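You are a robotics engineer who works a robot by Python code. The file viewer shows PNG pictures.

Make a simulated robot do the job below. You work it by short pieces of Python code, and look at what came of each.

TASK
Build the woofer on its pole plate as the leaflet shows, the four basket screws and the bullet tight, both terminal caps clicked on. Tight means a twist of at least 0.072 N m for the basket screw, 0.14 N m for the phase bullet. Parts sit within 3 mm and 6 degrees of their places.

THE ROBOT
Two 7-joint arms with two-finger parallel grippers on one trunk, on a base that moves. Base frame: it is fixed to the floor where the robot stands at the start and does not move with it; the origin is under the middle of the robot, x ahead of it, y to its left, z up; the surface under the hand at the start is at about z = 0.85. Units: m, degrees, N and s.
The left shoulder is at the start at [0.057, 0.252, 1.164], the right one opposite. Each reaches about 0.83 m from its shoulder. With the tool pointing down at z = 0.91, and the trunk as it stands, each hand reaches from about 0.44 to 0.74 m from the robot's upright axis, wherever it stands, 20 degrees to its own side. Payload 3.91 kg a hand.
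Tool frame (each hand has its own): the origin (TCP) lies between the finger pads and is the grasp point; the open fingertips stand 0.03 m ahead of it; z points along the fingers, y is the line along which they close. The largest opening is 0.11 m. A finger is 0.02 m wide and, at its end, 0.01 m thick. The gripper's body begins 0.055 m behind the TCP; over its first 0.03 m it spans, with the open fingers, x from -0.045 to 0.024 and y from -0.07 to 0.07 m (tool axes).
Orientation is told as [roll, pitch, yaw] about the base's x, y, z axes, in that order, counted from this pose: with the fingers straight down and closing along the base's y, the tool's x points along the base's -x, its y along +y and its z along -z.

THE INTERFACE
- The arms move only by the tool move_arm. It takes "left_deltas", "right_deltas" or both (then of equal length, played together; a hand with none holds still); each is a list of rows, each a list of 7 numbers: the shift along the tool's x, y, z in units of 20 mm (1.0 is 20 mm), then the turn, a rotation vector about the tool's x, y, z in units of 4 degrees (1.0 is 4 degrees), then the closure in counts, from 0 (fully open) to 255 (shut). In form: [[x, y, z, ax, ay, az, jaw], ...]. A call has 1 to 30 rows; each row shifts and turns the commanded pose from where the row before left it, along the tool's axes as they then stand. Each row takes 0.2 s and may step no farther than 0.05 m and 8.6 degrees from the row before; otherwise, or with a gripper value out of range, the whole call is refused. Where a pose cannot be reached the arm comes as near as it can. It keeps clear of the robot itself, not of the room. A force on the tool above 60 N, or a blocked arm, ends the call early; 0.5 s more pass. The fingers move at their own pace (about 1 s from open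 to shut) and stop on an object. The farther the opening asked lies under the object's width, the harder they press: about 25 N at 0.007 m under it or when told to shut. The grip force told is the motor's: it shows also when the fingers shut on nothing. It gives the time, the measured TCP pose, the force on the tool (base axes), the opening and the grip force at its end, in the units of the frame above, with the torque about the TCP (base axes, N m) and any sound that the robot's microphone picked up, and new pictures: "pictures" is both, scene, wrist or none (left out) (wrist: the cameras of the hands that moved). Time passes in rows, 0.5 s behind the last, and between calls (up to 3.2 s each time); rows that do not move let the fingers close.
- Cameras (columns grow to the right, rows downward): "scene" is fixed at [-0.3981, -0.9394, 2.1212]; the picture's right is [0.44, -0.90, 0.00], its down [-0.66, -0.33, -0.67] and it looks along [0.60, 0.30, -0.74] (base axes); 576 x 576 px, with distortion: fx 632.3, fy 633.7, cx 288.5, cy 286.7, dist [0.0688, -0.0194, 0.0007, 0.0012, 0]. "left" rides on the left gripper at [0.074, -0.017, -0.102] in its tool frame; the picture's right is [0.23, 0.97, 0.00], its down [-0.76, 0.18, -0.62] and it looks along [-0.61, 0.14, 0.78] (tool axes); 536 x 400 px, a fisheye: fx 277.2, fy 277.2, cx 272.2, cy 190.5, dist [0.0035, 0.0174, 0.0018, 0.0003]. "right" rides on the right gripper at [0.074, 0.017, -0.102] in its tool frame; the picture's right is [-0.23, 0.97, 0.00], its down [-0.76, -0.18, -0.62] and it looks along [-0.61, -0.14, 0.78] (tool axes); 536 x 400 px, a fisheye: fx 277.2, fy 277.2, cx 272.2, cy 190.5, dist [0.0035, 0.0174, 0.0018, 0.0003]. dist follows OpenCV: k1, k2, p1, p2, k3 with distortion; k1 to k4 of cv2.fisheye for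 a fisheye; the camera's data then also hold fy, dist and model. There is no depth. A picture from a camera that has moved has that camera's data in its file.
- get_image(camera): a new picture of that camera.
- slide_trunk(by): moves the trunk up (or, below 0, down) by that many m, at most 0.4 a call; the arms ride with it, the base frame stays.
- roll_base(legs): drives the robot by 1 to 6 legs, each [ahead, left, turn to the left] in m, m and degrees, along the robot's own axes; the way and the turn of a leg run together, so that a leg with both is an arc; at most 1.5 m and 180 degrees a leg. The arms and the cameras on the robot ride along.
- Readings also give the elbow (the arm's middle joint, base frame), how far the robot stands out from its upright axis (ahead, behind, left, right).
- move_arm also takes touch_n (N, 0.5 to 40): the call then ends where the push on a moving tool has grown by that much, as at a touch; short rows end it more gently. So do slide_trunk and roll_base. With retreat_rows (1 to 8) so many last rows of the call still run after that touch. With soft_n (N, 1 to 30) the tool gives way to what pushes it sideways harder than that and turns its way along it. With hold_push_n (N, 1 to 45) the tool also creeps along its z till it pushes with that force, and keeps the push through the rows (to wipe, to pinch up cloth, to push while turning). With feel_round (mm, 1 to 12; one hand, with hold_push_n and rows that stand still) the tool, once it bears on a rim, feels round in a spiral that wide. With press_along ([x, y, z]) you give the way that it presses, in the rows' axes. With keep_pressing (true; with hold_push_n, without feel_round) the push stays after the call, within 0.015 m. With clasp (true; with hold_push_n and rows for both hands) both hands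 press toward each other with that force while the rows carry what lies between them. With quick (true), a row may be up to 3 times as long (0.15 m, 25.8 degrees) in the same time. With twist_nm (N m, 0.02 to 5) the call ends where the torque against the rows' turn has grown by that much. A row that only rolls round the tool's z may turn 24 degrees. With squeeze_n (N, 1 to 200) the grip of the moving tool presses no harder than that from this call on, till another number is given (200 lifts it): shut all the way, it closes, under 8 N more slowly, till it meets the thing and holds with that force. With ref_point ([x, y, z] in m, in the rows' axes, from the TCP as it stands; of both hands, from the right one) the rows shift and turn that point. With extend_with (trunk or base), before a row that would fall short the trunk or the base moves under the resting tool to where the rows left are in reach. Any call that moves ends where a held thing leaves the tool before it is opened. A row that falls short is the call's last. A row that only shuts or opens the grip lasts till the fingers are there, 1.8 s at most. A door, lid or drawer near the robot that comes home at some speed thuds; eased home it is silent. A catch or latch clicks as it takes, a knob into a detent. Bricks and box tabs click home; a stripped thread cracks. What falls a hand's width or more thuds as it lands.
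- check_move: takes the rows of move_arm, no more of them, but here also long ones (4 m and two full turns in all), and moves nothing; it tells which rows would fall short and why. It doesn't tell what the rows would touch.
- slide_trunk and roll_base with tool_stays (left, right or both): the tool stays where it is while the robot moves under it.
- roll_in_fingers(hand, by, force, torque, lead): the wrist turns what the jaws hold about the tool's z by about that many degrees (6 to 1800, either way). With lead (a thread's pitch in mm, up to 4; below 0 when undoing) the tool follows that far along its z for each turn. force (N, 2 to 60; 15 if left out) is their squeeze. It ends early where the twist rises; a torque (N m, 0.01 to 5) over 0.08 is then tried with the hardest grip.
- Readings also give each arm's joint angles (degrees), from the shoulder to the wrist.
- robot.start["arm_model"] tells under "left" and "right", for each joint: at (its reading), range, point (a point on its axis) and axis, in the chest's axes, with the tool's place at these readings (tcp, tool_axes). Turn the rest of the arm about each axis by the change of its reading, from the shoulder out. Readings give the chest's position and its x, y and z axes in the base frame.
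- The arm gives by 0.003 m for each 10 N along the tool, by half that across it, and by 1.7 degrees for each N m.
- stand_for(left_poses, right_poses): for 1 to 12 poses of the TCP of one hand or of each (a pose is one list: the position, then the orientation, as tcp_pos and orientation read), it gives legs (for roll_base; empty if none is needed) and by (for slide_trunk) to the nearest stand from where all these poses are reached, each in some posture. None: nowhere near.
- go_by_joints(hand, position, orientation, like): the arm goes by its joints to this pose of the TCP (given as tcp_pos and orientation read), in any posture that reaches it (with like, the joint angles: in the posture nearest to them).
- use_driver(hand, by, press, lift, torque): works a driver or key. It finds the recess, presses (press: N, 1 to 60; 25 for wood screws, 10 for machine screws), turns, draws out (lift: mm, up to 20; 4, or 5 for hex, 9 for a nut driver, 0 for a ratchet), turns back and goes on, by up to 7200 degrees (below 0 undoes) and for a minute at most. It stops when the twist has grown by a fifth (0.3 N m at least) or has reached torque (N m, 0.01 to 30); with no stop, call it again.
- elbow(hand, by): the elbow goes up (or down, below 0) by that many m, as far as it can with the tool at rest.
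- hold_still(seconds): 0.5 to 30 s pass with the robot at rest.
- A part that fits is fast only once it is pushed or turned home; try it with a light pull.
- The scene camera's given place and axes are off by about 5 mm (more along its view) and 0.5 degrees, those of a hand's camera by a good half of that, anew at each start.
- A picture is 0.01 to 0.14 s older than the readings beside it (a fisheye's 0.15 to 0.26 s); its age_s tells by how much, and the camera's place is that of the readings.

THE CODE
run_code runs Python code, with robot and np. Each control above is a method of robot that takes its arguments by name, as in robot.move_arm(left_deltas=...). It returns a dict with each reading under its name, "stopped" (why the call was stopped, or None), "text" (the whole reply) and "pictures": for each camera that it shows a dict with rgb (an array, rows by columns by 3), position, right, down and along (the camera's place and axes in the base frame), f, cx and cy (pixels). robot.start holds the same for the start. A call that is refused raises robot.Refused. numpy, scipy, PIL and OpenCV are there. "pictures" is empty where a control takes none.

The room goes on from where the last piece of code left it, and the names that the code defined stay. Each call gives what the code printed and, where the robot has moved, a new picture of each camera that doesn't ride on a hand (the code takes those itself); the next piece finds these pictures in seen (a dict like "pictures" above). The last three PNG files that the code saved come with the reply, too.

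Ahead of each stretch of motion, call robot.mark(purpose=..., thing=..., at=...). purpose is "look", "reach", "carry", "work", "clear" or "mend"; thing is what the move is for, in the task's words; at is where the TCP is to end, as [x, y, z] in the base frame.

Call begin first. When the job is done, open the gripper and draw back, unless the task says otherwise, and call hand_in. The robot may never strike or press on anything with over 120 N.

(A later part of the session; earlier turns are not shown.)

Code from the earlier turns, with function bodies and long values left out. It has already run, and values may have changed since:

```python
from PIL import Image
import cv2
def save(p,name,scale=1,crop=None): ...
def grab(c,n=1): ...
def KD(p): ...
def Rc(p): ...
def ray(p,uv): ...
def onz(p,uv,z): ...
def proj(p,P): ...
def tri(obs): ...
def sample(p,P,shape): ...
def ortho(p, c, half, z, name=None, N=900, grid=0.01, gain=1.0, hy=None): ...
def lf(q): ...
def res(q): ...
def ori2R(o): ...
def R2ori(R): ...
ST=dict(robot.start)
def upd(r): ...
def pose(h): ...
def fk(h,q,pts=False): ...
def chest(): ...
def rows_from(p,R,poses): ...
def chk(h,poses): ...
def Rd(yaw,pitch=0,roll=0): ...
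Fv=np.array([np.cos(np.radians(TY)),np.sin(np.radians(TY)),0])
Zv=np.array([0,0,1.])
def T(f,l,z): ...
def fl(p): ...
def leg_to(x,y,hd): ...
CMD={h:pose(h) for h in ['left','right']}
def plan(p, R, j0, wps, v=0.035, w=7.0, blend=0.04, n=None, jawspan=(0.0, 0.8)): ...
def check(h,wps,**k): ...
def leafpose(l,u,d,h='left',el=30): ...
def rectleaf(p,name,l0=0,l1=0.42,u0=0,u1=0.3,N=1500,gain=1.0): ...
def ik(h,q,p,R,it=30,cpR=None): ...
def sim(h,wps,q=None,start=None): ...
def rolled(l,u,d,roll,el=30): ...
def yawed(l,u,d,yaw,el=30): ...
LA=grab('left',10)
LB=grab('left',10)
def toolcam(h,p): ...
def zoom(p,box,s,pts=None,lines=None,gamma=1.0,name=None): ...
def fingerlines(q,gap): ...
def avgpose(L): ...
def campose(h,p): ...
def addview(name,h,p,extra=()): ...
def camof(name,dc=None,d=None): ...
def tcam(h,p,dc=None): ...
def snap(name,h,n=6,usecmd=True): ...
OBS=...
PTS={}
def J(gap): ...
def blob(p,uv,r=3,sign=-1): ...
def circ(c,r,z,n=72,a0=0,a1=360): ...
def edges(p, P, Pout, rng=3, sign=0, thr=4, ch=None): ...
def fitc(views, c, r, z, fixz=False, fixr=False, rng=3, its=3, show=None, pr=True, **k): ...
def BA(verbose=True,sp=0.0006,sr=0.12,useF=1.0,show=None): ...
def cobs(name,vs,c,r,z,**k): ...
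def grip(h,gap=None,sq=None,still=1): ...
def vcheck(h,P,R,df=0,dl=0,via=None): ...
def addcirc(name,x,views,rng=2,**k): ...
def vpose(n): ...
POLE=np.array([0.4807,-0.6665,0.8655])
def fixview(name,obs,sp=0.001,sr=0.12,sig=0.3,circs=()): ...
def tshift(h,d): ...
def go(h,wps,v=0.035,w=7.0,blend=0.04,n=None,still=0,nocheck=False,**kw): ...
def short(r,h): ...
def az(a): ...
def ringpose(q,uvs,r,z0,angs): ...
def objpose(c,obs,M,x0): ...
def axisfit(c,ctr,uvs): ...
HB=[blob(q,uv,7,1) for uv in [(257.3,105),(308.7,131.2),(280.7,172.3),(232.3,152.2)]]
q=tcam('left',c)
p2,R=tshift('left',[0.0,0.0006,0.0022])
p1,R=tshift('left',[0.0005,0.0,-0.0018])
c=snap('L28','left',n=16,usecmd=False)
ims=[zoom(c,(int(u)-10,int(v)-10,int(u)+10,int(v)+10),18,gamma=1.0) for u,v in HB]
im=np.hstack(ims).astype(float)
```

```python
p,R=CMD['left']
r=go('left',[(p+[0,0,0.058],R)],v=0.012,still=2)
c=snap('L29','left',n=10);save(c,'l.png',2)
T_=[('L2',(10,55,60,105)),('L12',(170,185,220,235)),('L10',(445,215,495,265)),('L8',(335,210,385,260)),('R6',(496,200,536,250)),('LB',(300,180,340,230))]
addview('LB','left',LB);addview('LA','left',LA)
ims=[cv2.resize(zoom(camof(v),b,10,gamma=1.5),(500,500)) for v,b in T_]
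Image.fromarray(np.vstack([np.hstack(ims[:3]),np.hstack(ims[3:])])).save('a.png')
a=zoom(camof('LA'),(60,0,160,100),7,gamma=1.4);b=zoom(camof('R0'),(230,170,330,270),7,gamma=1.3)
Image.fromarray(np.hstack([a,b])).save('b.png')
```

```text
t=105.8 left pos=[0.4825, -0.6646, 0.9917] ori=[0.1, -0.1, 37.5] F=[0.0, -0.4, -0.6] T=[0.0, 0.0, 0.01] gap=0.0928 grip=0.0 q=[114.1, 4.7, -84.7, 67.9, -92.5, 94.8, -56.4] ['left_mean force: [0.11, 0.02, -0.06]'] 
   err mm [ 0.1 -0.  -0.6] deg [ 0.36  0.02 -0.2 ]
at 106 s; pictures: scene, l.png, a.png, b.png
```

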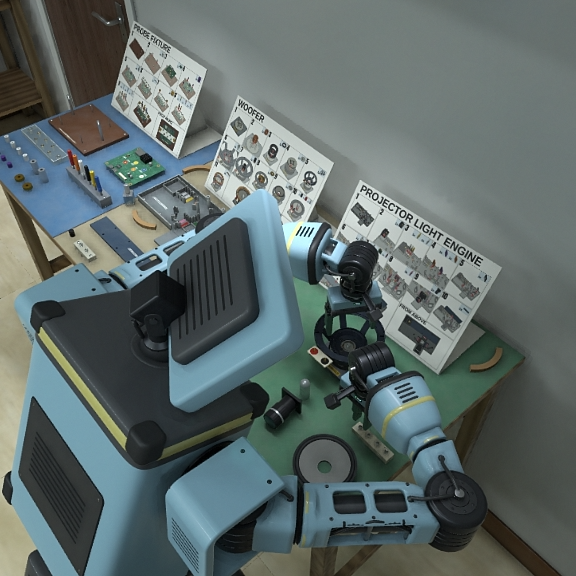

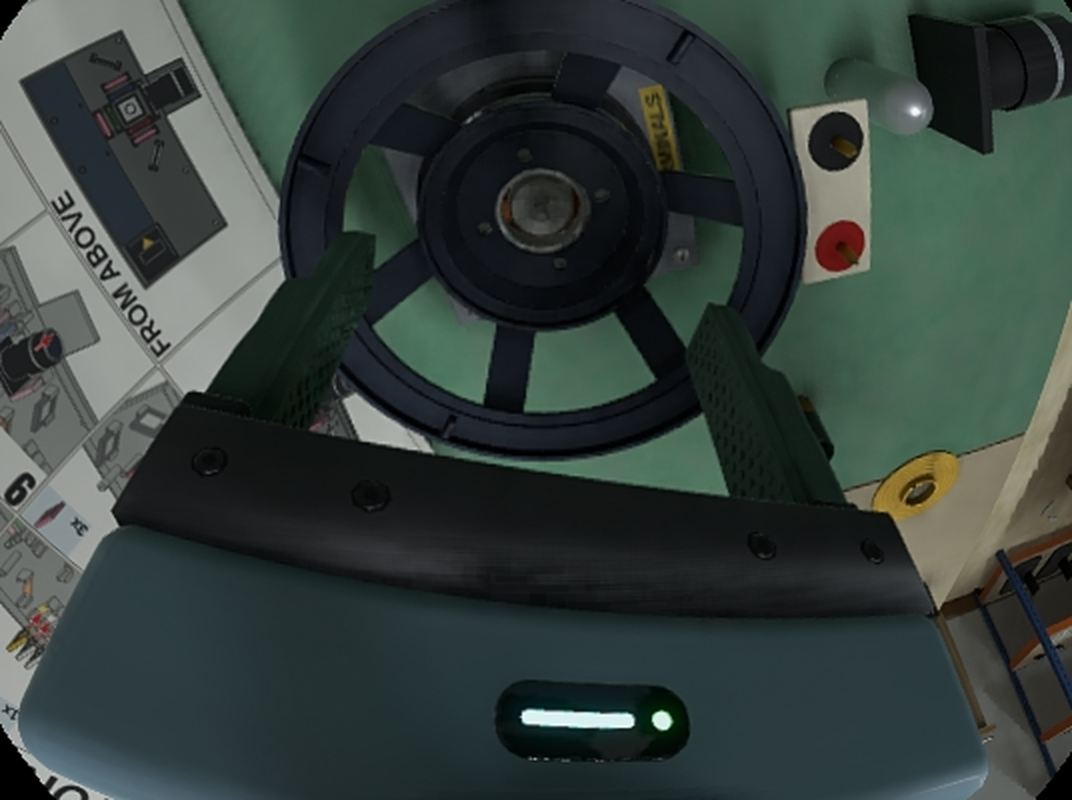

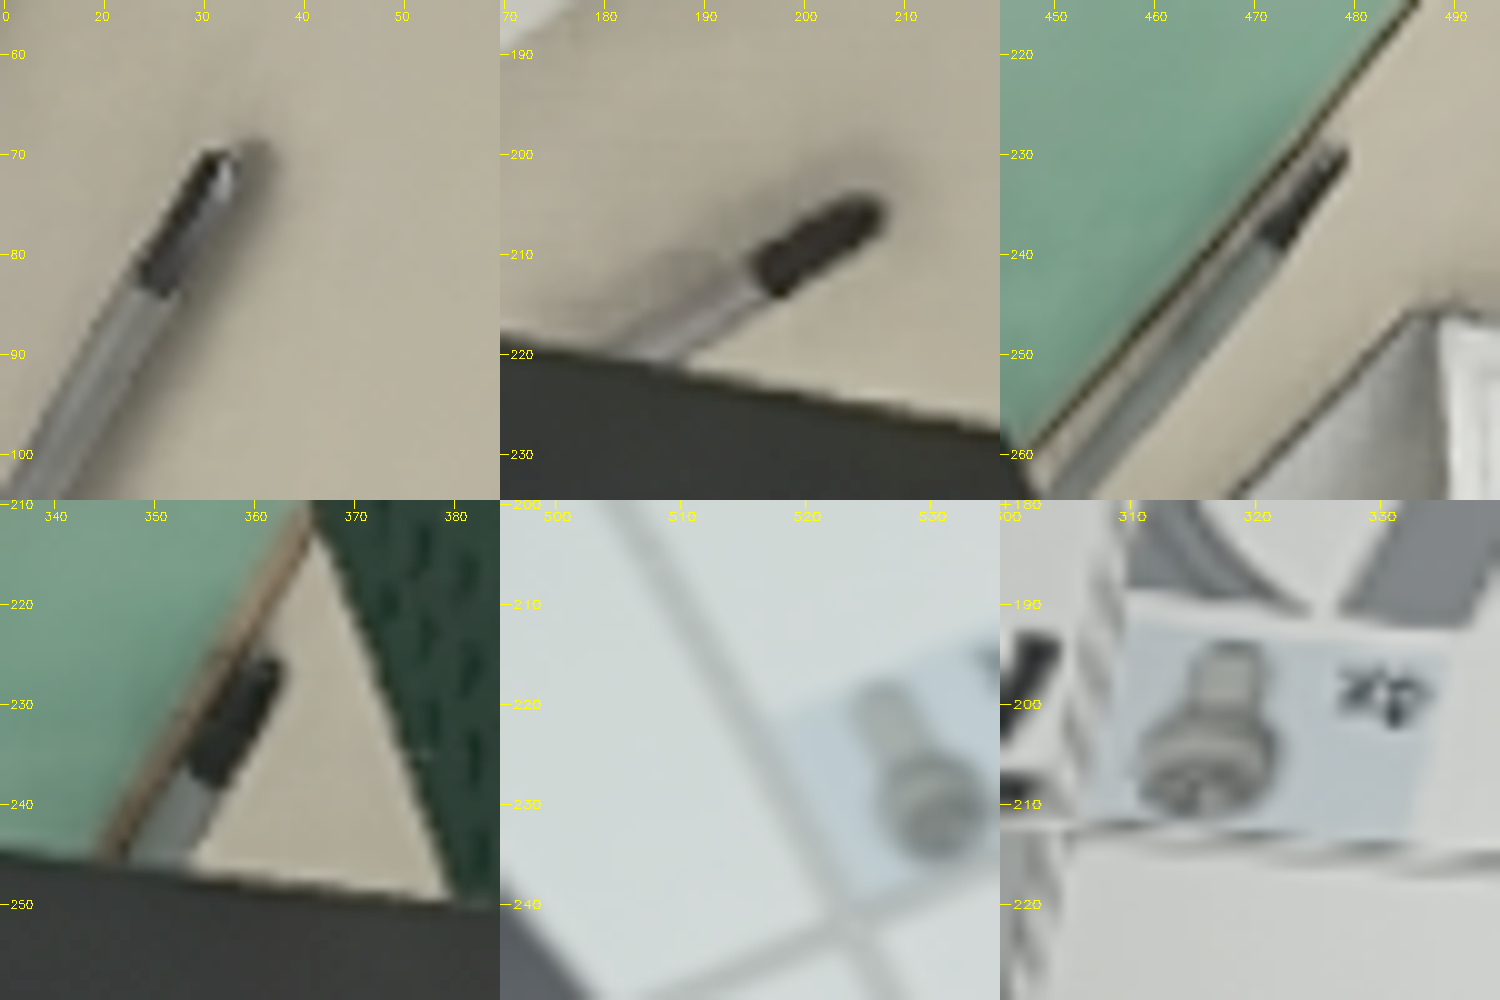

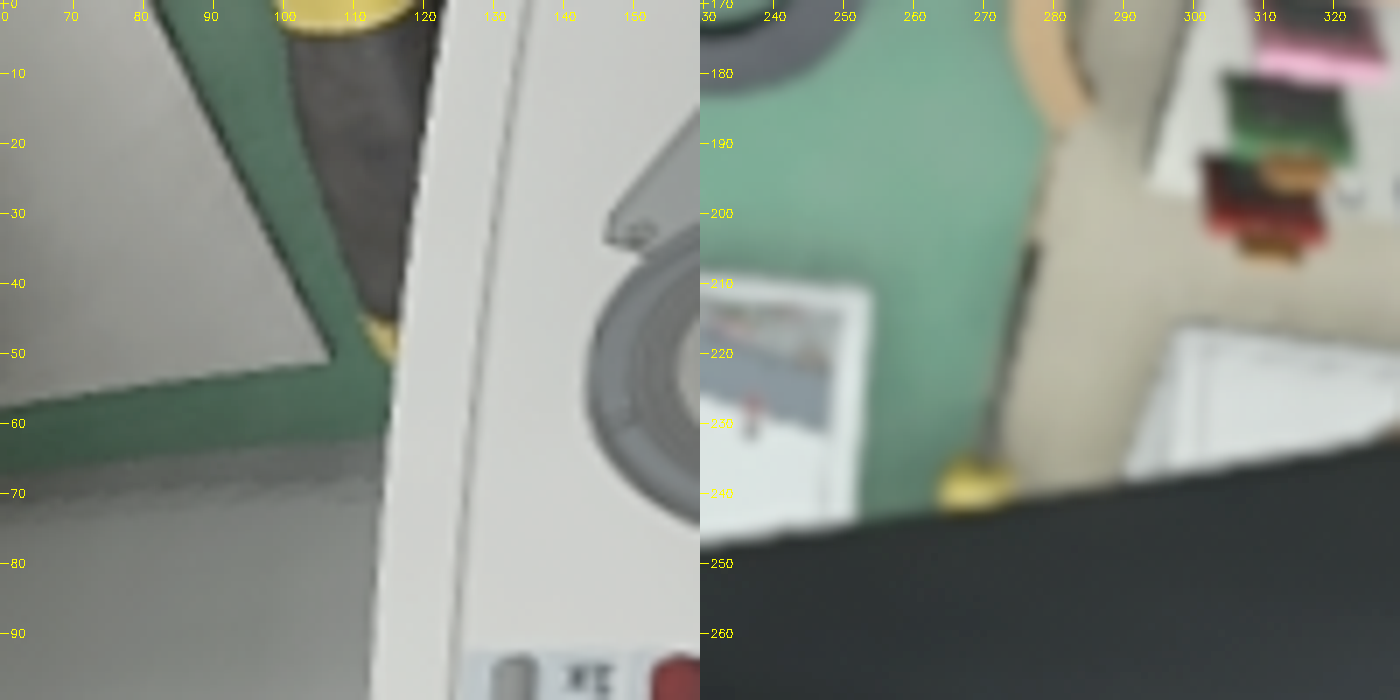

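```python
Xr,e=tri([(camof('L2'),(32.5,70)),(camof('L12'),(207.8,205)),(camof('L0'),(185,150.2))]);print(Xr,e)
Xy,e=tri([(camof('L10'),(478.5,229.2)),(camof('L8'),(361.2,225)),(camof('R0'),(277.3,204.3))]);print(Xy,e)
ims=[ortho(camof(v),X+0.012*Fv,0.02,X[2],N=480,grid=0.01,gain=1.3) for v,X in [('L2',Xr),('L12',Xr),('L0',Xr),('L10',Xy),('L8',Xy),('L1',Xy)]]
Image.fromarray(np.vstack([np.hstack(ims[:3]),np.hstack(ims[3:])])).save('a.png')
sc2=snap('sc2','scene',n=10)
a=ortho(camof('R0'),(0.64,-0.25),0.14,0.865,N=900,grid=0.02,hy=0.14,gain=1.3);b=ortho(camof('L0'),(0.64,-0.25),0.14,0.865,N=900,grid=0.02,hy=0.14,gain=1.3)
Image.fromarray(np.hstack([a,b])).save('b.png')
zoom(camof('L29'),(215,55,330,160),10,gamma=2,name='c.png',pts=proj(camof('L29'),[PTS[k] for k in['pF','pR','pL','pB','stud']]))
```

```text
[ 0.5339 -0.1645  0.8559] [array([-0.6,  0.8]), array([-0.1, -0.2]), array([ 0.3, -0.4])]
[ 0.6687 -0.429   0.854 ] [array([-0. ,  0.5]), array([-0.1, -0.2]), array([ 0. , -0.2])]
at 106 s; pictures: a.png, b.png, c.png
```

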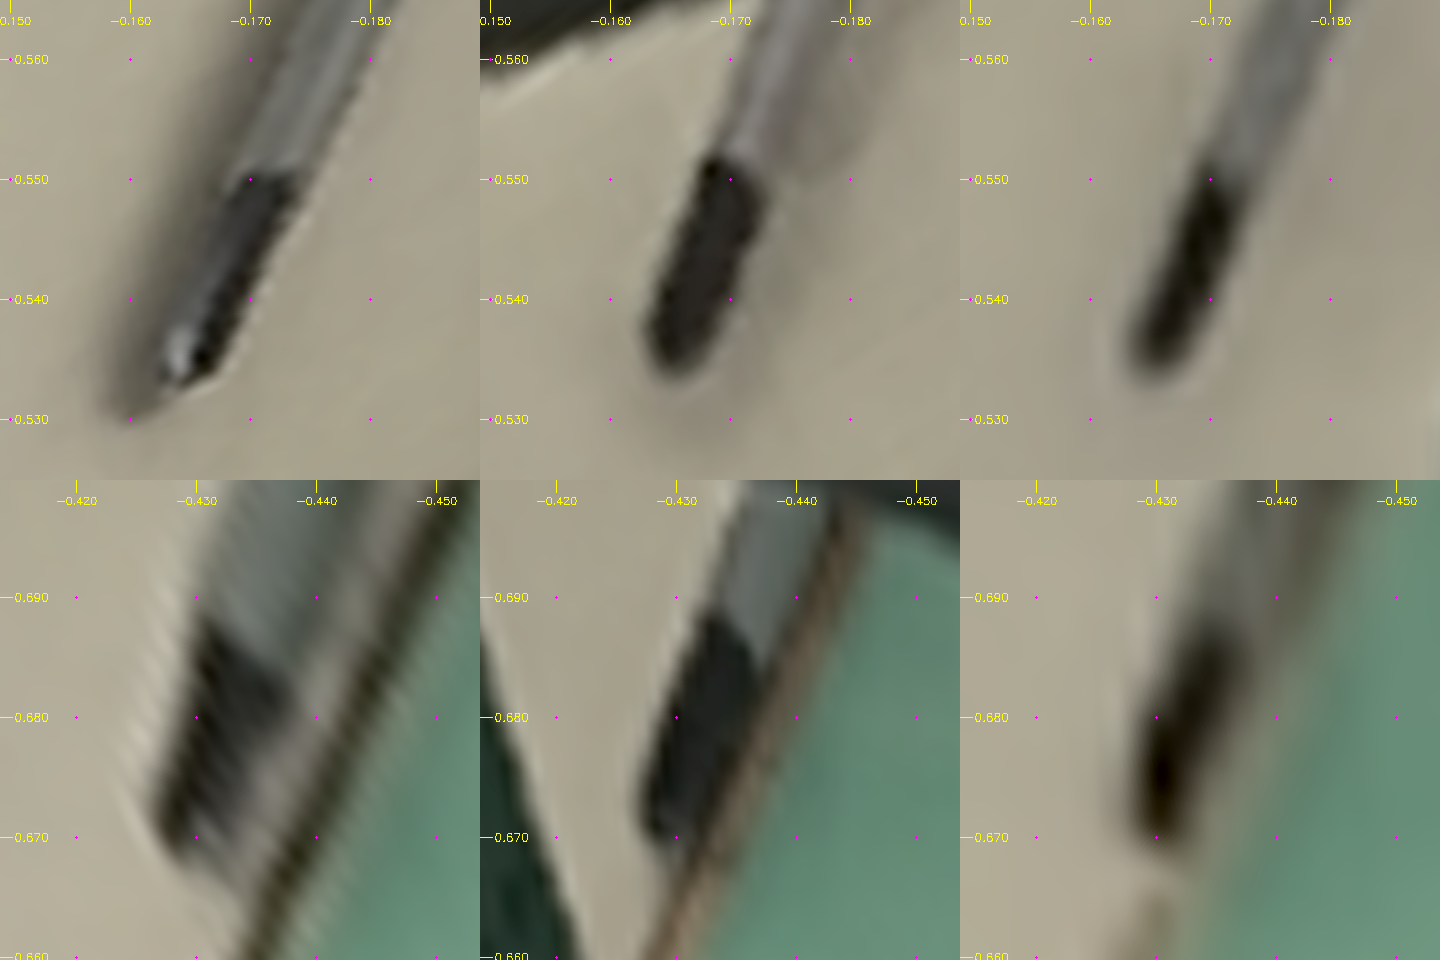

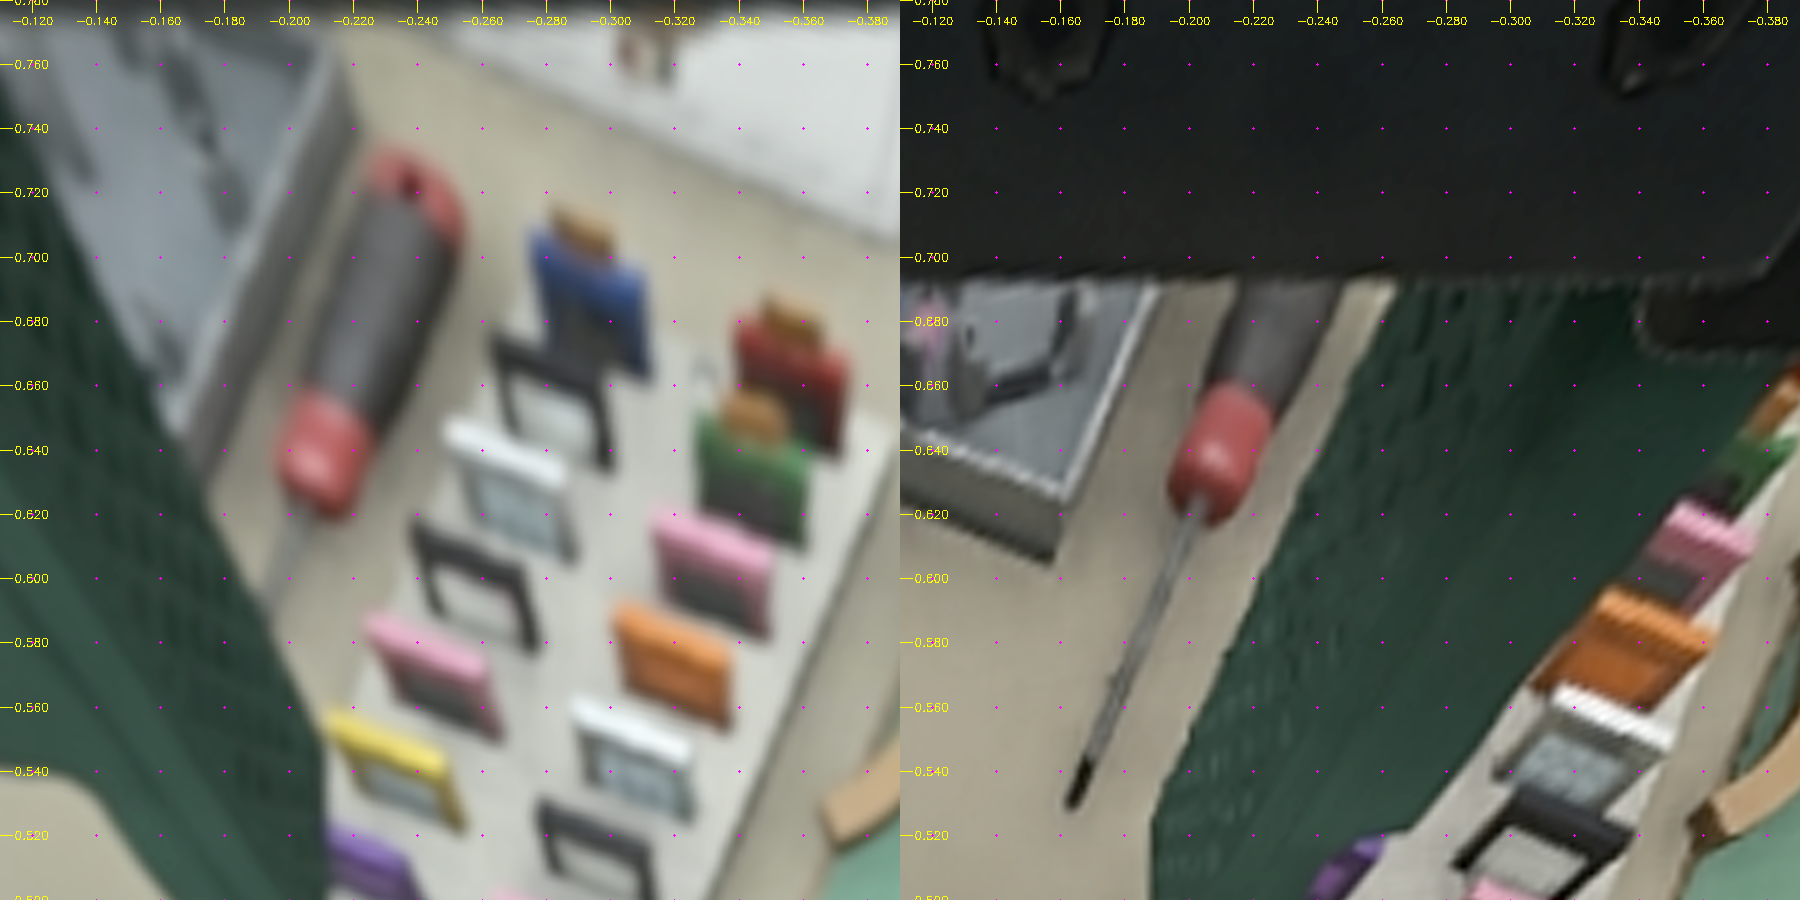

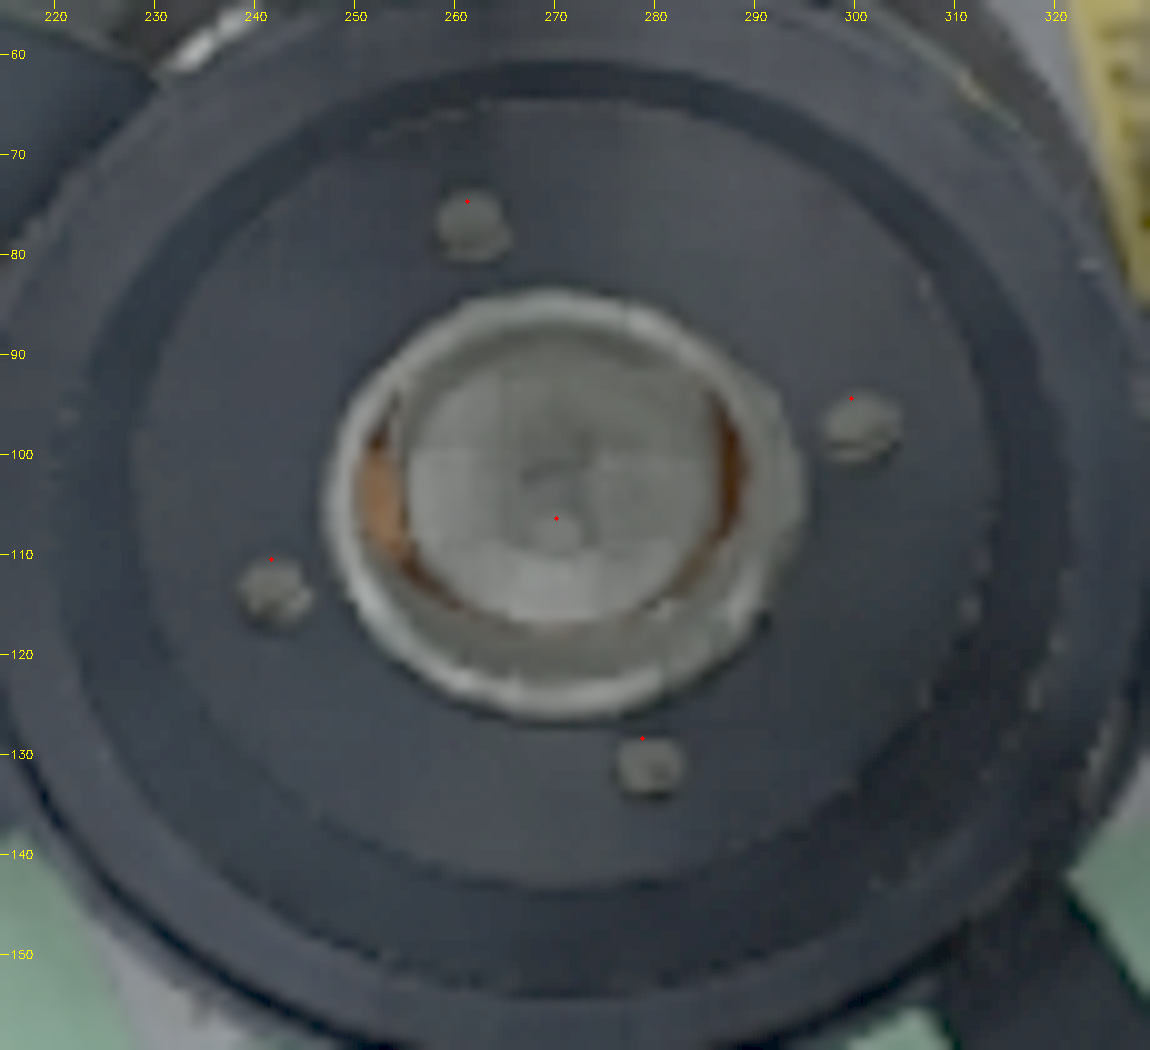

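```python
DTIP=np.array([0.5339,-0.1645,0.8559]);DY=-21.7
gp=DTIP+0.128*az(DY);gp[2]=0.884;print(gp,fl(gp))
base=np.array(ST['robot x, y, heading']);print(base)
def rel(a,b,z): return np.r_[base[:2],0]+a*az(base[2])+b*az(base[2]+90)+[0,0,z]
def Rh(azi,xdir=-1,pitch=0):
    z=az(azi)*np.cos(np.radians(pitch))-Zv*np.sin(np.radians(pitch));x=xdir*(Zv*np.cos(np.radians(pitch))+az(azi)*np.sin(np.radians(pitch)));return np.array([x,np.cross(z,x),z]).T
for a,b,z,azi in [(0.46,0.05,1.06,-83),(0.46,0.05,1.06,-68),(0.48,0.0,1.06,-68),(0.48,0.1,1.06,-53)]:
    H=rel(a,b,z);print(a,b,z,azi,H)
    wps=[(gp+[0,0,0.08],Rd(DY)),(gp+[0,0,0.17],Rd(DY-15,-20)),(H,Rh(azi))]
    sim('left',wps)
    p,R=CMD['left'];ps=plan(p,R,0,wps,v=0.06,w=10)
    print(robot.check_move(left_deltas=rows_from(p,R,ps))['text'][:200])
```

```text
[ 0.6528 -0.2118  0.884 ] [0.684  0.0565]
[ -0.0292  -0.4383 -23.    ]
0.46 0.05 1.06 -83 [ 0.4138 -0.572   1.06  ]
   [ 110.   63.  -84.   80.  -92.   91. -162.] 0.0002
   [ 115.   73.  -78.   93.  -91.   82. -174.] 0.0001
   [  74.   51.  -64.  131. -163.   15. -131.] 0.0
every row is in reach
0.46 0.05 1.06 -68 [ 0.4138 -0.572   1.06  ]
   [ 110.   63.  -84.   80.  -92.   91. -162.] 0.0002
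   [ 115.   73.  -78.   93.  -91.   82. -174.] 0.0001
   [  77.   48.  -71.  137. -191.   38. -107.] 0.0
every row is in reach
0.48 0.0 1.06 -68 [ 0.4126 -0.6259  1.06  ]
   [ 110.   63.  -84.   80.  -92.   91. -162.] 0.0002
   [ 115.   73.  -78.   93.  -91.   82. -174.] 0.0001
   [  79.   38.  -73.  130. -190.   42. -109.] 0.0
every row is in reach
0.48 0.1 1.06 -53 [ 0.4517 -0.5338  1.06  ]
   [ 110.   63.  -84.   80.  -92.   91. -162.] 0.0002
   [ 115.   73.  -78.   93.  -91.   82. -174.] 0.0001
   [  81.   52.  -77.  139. -199.   54.  -97.] 0.0
left hand would fall short: row 20 (row 20: joint 5, 7 at its end (1 is at the shoulder); short by 0.007 m and 1.0 degrees; another posture of the arm reaches the last pose; with extend_with the robot
at 106 s; pictures: scene
```

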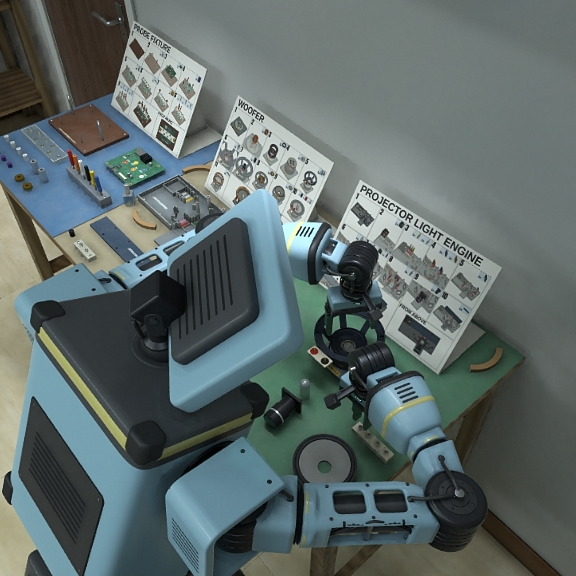

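```python
p,R=CMD['left']
robot.mark(purpose='reach',thing='screwdriver',at=gp.tolist())
r=go('left',[(p+[0.0,0.03,0.02],R),(gp+[-0.02,-0.04,0.12],Rd(DY+5),J(0.05)),(gp+[0,0,0.085],Rd(DY))],v=0.04,still=2)
c=snap('L30','left',n=8);save(c,'l.png',2)
R9=camof('R9');R6=camof('R6')
HO={'c1':{'R9':(289.5,97.3),'R6':(47.8,95.6),'L1':(134.3,93.3),'sc0':(351.5,427.0),'R1':(351.0,92.8),'R2':(398.7,75.8)},
    'c2':{'R9':(137.8,137.5),'L1':(79.0,88.8),'sc0':(385.5,460.7),'R1':(290.8,103.8),'R2':(340.8,83.8)},
    'c3':{'R9':(151.8,166.0),'L1':(80,102.3),'sc0':(393.5,453.8),'R1':(294.2,117.2),'R2':(343,97.6)}}
HO['c1']['R6']=(31.5,73.8)
for k,o in HO.items(): print(k,*tri([(camof(v),uv) for v,uv in o.items()]))
```

```text
t=109.3 left pos=[0.6522, -0.2096, 0.9706] ori=[0.3, 0.1, -21.8] F=[0.6, 0.5, 1.3] T=[0.02, 0.04, 0.02] gap=0.0495 grip=0.0 q=[108.9, 62.8, -81.4, 80.0, -93.4, 93.1, -162.1] ['left_mean force: [0.59, 0.37, 0.11]'] 
   err mm [-0.6  2.2  1.6] deg [ 0.32 -0.02 -0.1 ]
c1 [ 0.3015 -0.7513  0.8636] [array([-1.8, -1.2]), array([-0.1, -1. ]), array([0.1, 1. ]), array([-0.4, -0. ]), array([-0.1,  0.3]), array([-0.1,  0.1])]
c2 [ 0.2616 -0.8482  0.862 ] [array([-0.7, -1.8]), array([-0. , -0.1]), array([ 0.5, -0. ]), array([0.5, 0.1]), array([0.2, 0.3])]
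c3 [ 0.2842 -0.8574  0.8633] [array([-0.4, -0.9]), array([0. , 0.5]), array([ 0.3, -0.3]), array([-0. , -0.5]), array([-0.1, -0.1])]
at 109 s; pictures: scene, l.png
```

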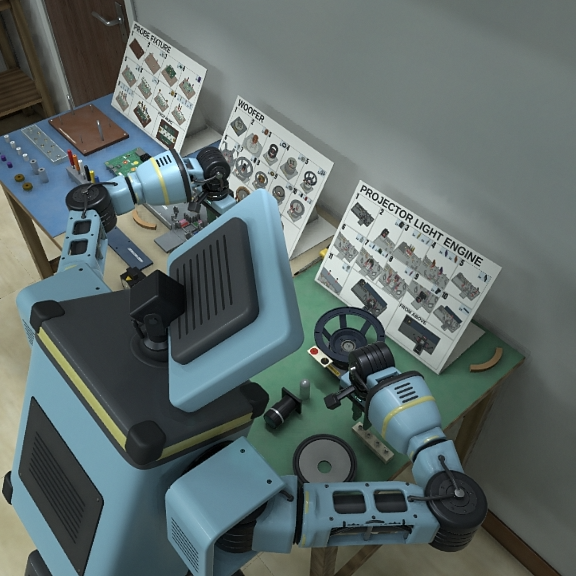

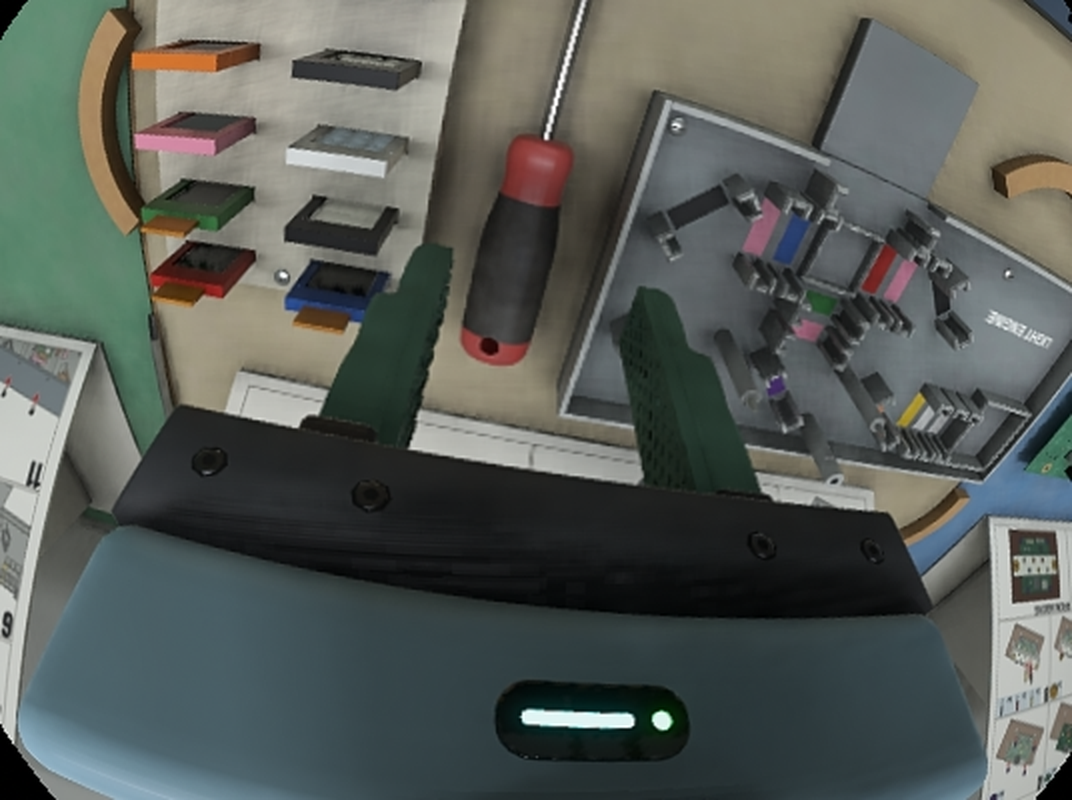

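```python
for k,o in HO.items(): OBS[k]=dict(o)
OBS['bFR']['R9']=(428.3,173.6);OBS['bFL']['R9']=(526.2,155.2)
OBS['bFR']['R6']=(166.9,80.0);OBS['pB']['R6']=(288.0,154.3)
OBS['s1']['R6']=(29.3,96.0);OBS['s2']['R6']=(17.8,112.5);OBS['s3']['R6']=(8.5,127.5)
BA(show=['c','s','p'])
R9=camof('R9');p,R=vpose('R9');print(p,CMD['right'][0])
for z in(0.866,0.868): print(z,onz(R9,[(272.8,125.2),(191,144.5),(156.5,153.3)],z))
c1,c2,c3=PTS['c1'],PTS['c2'],PTS['c3'];print(np.linalg.norm(c1-c2),np.linalg.norm(c3-c2),np.degrees(np.arctan2(*(c1-c2)[[1,0]])))
for k in range(4): print((c1+c2)/2+(c3-c2)/2+(c1-c2)/np.linalg.norm(c1-c2)*0.026*(1.5-k))
```

```text
back [ 0.481  -0.6658  0.0445  0.8664]
left [ 0.53  0.35 -1.34] [-0.31  0.15  0.12] +- [0.41 0.2  1.53] [0.06 0.1  0.07]
right [-5.68  0.41  6.3 ] [ 0.04 -0.19 -0.06] +- [0.38 0.19 1.52] [0.06 0.09 0.06]
scene [-6.08 -6.19 -3.49] [-0.01 -0.1   0.07] +- [3.69 3.2  3.76] [0.12 0.17 0.08]
gb [ 0.0237  0.0455 -0.0641  0.0237  0.025  -0.0642 -0.0475  0.      0.002 ] cost 114.2
{'L1': 0.26, 'sc0': 0.17, 'R0': 0.16, 'L5': 0.24, 'R2': 0.19, 'L10': 0.17, 'R3': 0.16, 'R9': 0.16, 'R6': 0.31, 'R1': 0.2, 'L8': 0.19, 'L6': 0.39, 'L7': 0.14, 'L2': 0.11, 'L0': 0.22, 'L3': 0.07, 'L16': 0.06, 'backL5': 0.15, 'backL6': 0.14, 'backL1': 0.23, 'backL7': 0.24, 'backL8': 0.31, 'leftbolt': 0.13, 'leftfc': 0.35, 'rightbolt': 0.17, 'rightfc': 0.31}
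pF [ 0.4598 -0.6571  0.8959] [0.4 0.3 1.6]
pR [ 0.4721 -0.6869  0.8962] [0.4 0.3 1.6]
pL [ 0.4898 -0.6446  0.8962] [0.4 0.3 1.6]
s1 [ 0.308  -0.7685  0.8682] [0.5 0.4 1.6]
s2 [ 0.2976 -0.7927  0.8681] [0.5 0.4 1.7]
s3 [ 0.2877 -0.8168  0.868 ] [0.5 0.4 1.7]
s4 [ 0.278  -0.8409  0.8682] [0.6 0.5 1.8]
sleeve [0.4568 0.0397 0.8716] [1.1 0.9 2.7]
pB [ 0.5021 -0.6746  0.8959] [0.4 0.3 1.6]
c1 [ 0.3016 -0.7514  0.8634] [0.5 0.4 1.6]
c2 [ 0.2618 -0.8482  0.862 ] [0.5 0.5 1.7]
c3 [ 0.2839 -0.8572  0.8634] [0.5 0.5 1.7]
[ 0.3076 -0.77    0.9228] [ 0.308  -0.7686  0.925 ]
0.866 [[ 0.3098 -0.7693  0.866 ]
 [ 0.2891 -0.8194  0.866 ]
 [ 0.2786 -0.8438  0.866 ]]
0.868 [[ 0.3091 -0.7688  0.868 ]
 [ 0.2886 -0.8182  0.868 ]
 [ 0.2782 -0.8423  0.868 ]]
0.1046762176263195 0.02384000849082359 67.64173908897453
[ 0.3076 -0.7682  0.8639]
[ 0.2977 -0.7923  0.8635]
[ 0.2878 -0.8163  0.8632]
[ 0.2779 -0.8403  0.8628]
at 109 s; pictures: none, as the robot has not moved
```

```python
def sync(h,name):
    p,R=vpose(name);CMD[h]=(p,CMD[h][1])
sync('right','R9')
S=[np.array([0.3084,-0.7684,0.8688])-0.026*k*az(67.6) for k in range(4)]
g=S[0]+0.005*Fv;g[2]=0.8962
robot.mark(purpose='reach',thing='basket screw',at=g.tolist())
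r=go('right',[(g+[0,0,0.008],Rd(-22.7),J(0.016)),(g,Rd(-22.7))],v=0.007,blend=0.003,still=1)
c=snap('R10','right',n=12)
zoom(c,(200,90,330,200),9,gamma=1.6,name='a.png',pts=proj(c,S+[PTS['c1']]))
```

```text
t=110.8 right pos=[0.312, -0.7695, 0.8984] ori=[-0.2, -0.1, -22.9] F=[-0.2, 1.4, -0.9] T=[-0.02, 0.04, -0.01] gap=0.0158 grip=0.0 q=[105.0, 42.3, -91.3, 114.0, -99.8, 86.0, -107.9]  
   err mm [-1.   0.8  2.2] deg [-0.22 -0.01 -0.2 ]
at 111 s; pictures: scene, a.png
```

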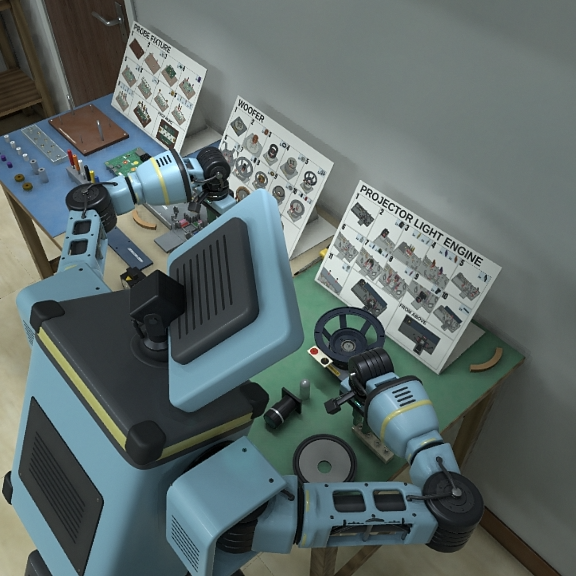

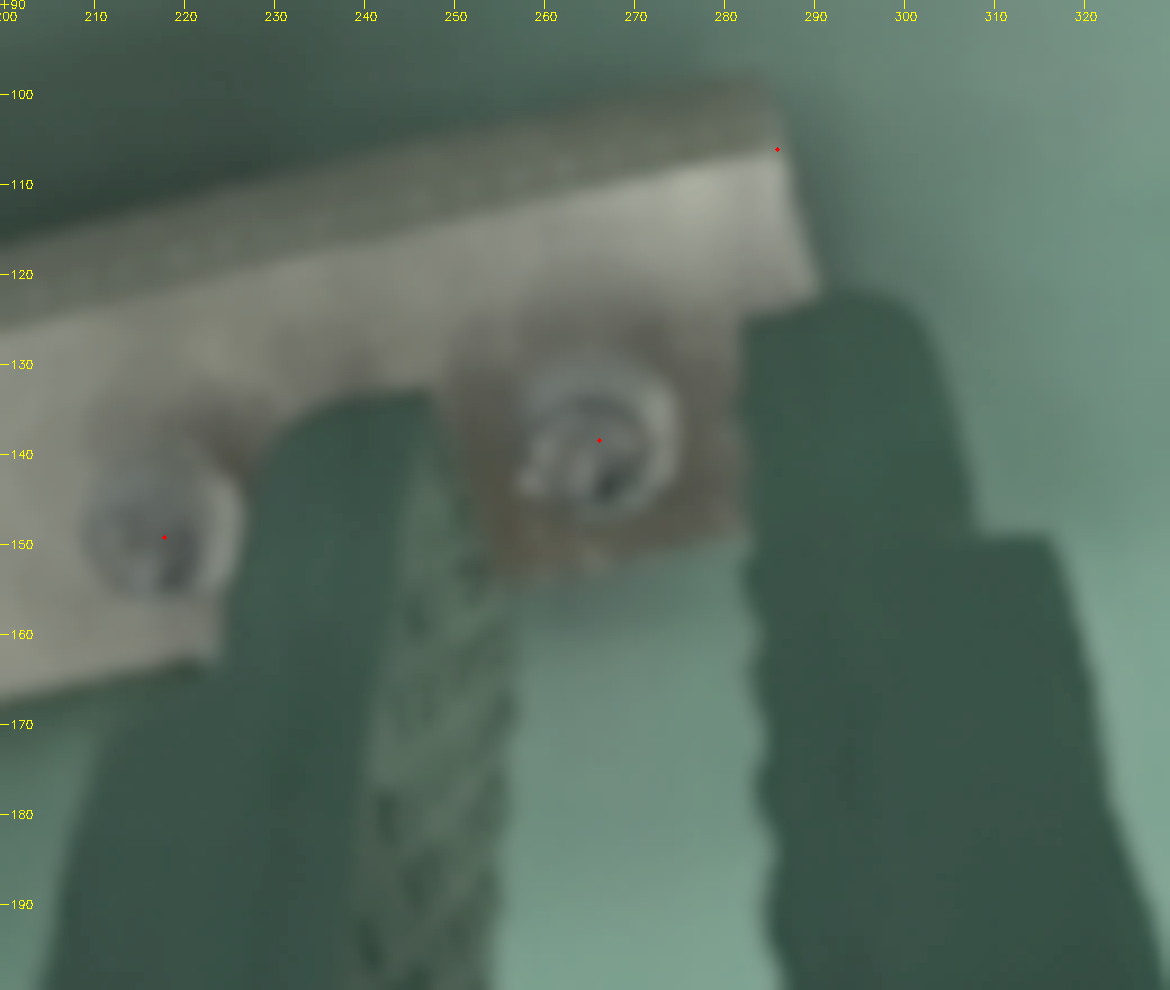

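```python
r=go('right',[tshift('right',[0,0,0.0012])],n=1,still=1)
r=grip('right',sq=200)
c=snap('R11','right',n=12)
p,R=CMD['right']
HOLE={'F':POLE+0.023*az(157.3),'L':POLE+0.023*az(67.3),'B':POLE+0.023*az(-22.7),'R':POLE+0.023*az(-112.7)}
POLE[:2]=np.mean([PTS[k][:2] for k in['pF','pR','pL','pB']],0)
HOLE={k:np.r_[(POLE+0.023*az(a))[:2],0.8985] for k,a in dict(F=157.3,L=67.3,B=-22.7,R=-112.7).items()}
robot.mark(purpose='carry',thing='basket screw',at=(HOLE['F']+0.005*Fv+[0,0,0.035]).tolist())
r=go('right',[(p+[0,0,0.02],R)],v=0.008,still=1)
c2=snap('R12','right',n=12)
a=zoom(c,(235,105,305,175),10,gamma=1.8);b=zoom(c2,(235,105,305,175),10,gamma=1.8);Image.fromarray(np.hstack([a,b])).save('a.png')
```

```text
t=111.3 right pos=[0.3133, -0.7696, 0.8973] ori=[-0.2, -0.1, -22.9] F=[-0.4, 0.0, 0.1] T=[-0.03, -0.01, -0.02] gap=0.0158 grip=0.2 q=[104.9, 42.3, -91.4, 113.9, -99.9, 85.9, -108.1]  
   err mm [0.3 0.7 2.3] deg [-0.22 -0.01 -0.2 ]
t=112.1 right pos=[0.3132, -0.7693, 0.8971] ori=[-0.2, -0.1, -22.9] F=[0.1, -0.2, -0.4] T=[-0.03, -0.02, 0.02] gap=0.0083 grip=24.6 q=[104.8, 42.3, -91.4, 113.9, -99.9, 85.9, -108.0] ['right_mean force: [-0.01, -0.25, 0.15]'] 
t=113.5 right pos=[0.3124, -0.7702, 0.9165] ori=[-0.2, -0.1, -22.9] F=[-0.3, 1.2, -0.4] T=[-0.03, -0.02, -0.01] gap=0.0083 grip=25.0 q=[106.6, 42.6, -89.9, 114.7, -97.7, 87.8, -107.8]  
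   err mm [-0.6  0.1  1.5] deg [-0.22 -0.01 -0.2 ]
at 114 s; pictures: scene, a.png
```

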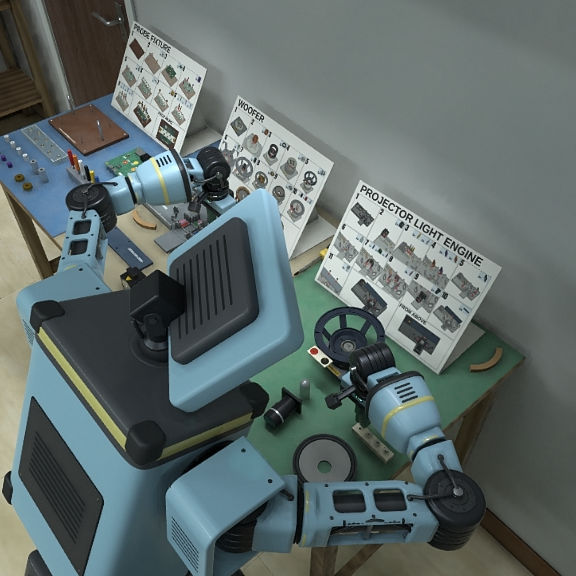

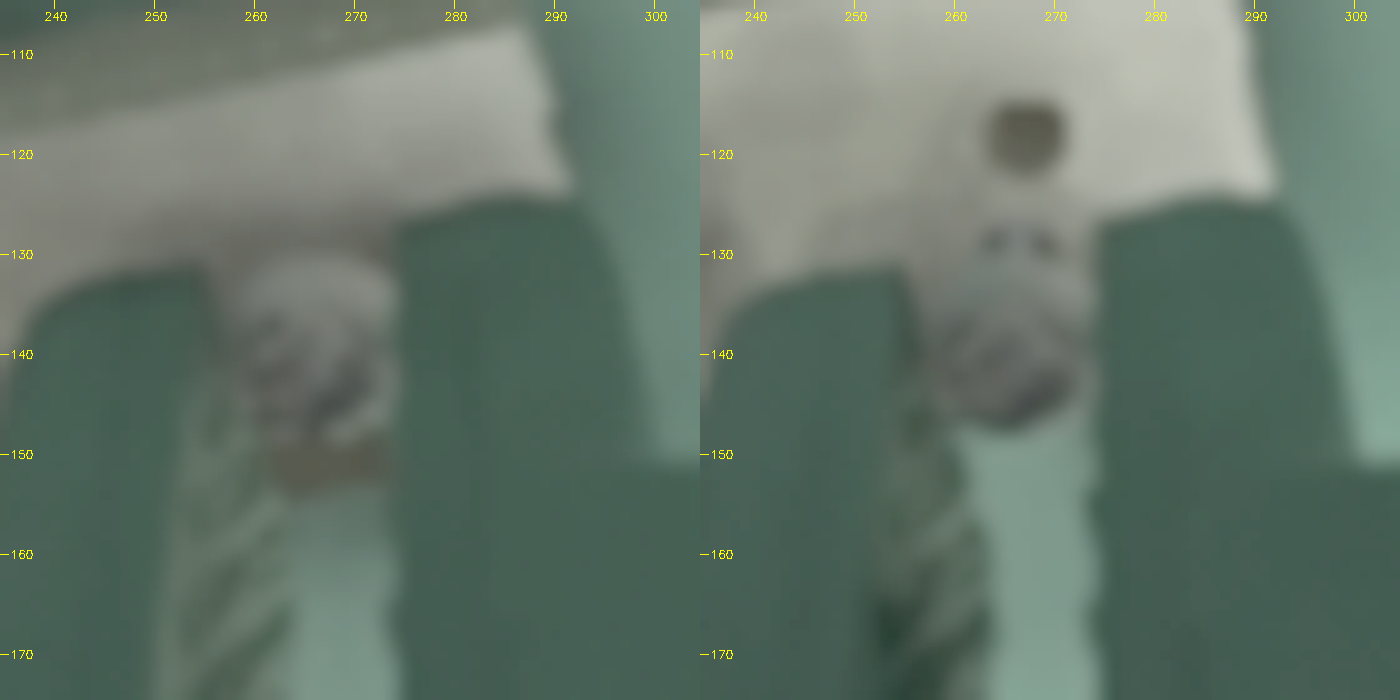

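```python
q=tcam('right',camof('R12'))
print(onz(q,(267.2,118.2),0.052),onz(q,(265.3,140.9),0.028),onz(q,(266.3,130.4),0.040))
tg=HOLE['F']+0.005*Fv;tg[2]=0.9475
p,R=CMD['right']
r=go('right',[(np.r_[p[:2]+[0.01,0.005],1.012],R),(np.r_[tg[:2],1.012],R),(tg,R)],v=0.028,blend=0.035,still=2)
c=snap('R13','right',n=12);save(c,'r.png',2)
zoom(c,(200,80,340,210),8,gamma=2.2,name='a.png',pts=proj(c,list(HOLE.values())+[PTS['stud']]))
```

```text
[0.0055 0.0001 0.052 ] [ 0.0037 -0.0009  0.028 ] [ 0.0037 -0.0006  0.04  ]
t=116.8 right pos=[0.4633, -0.6569, 0.9483] ori=[-0.2, -0.1, -22.9] F=[0.3, -0.6, 0.6] T=[-0.04, 0.0, -0.02] gap=0.0083 grip=24.9 q=[110.4, 10.0, -88.3, 76.8, -94.2, 90.3, -113.4] ['right_mean force: [0.35, 0.17, 0.0]'] 
   err mm [-1.   1.9  0.8] deg [-0.22 -0.01 -0.2 ]
at 117 s; pictures: scene, r.png, a.png
```

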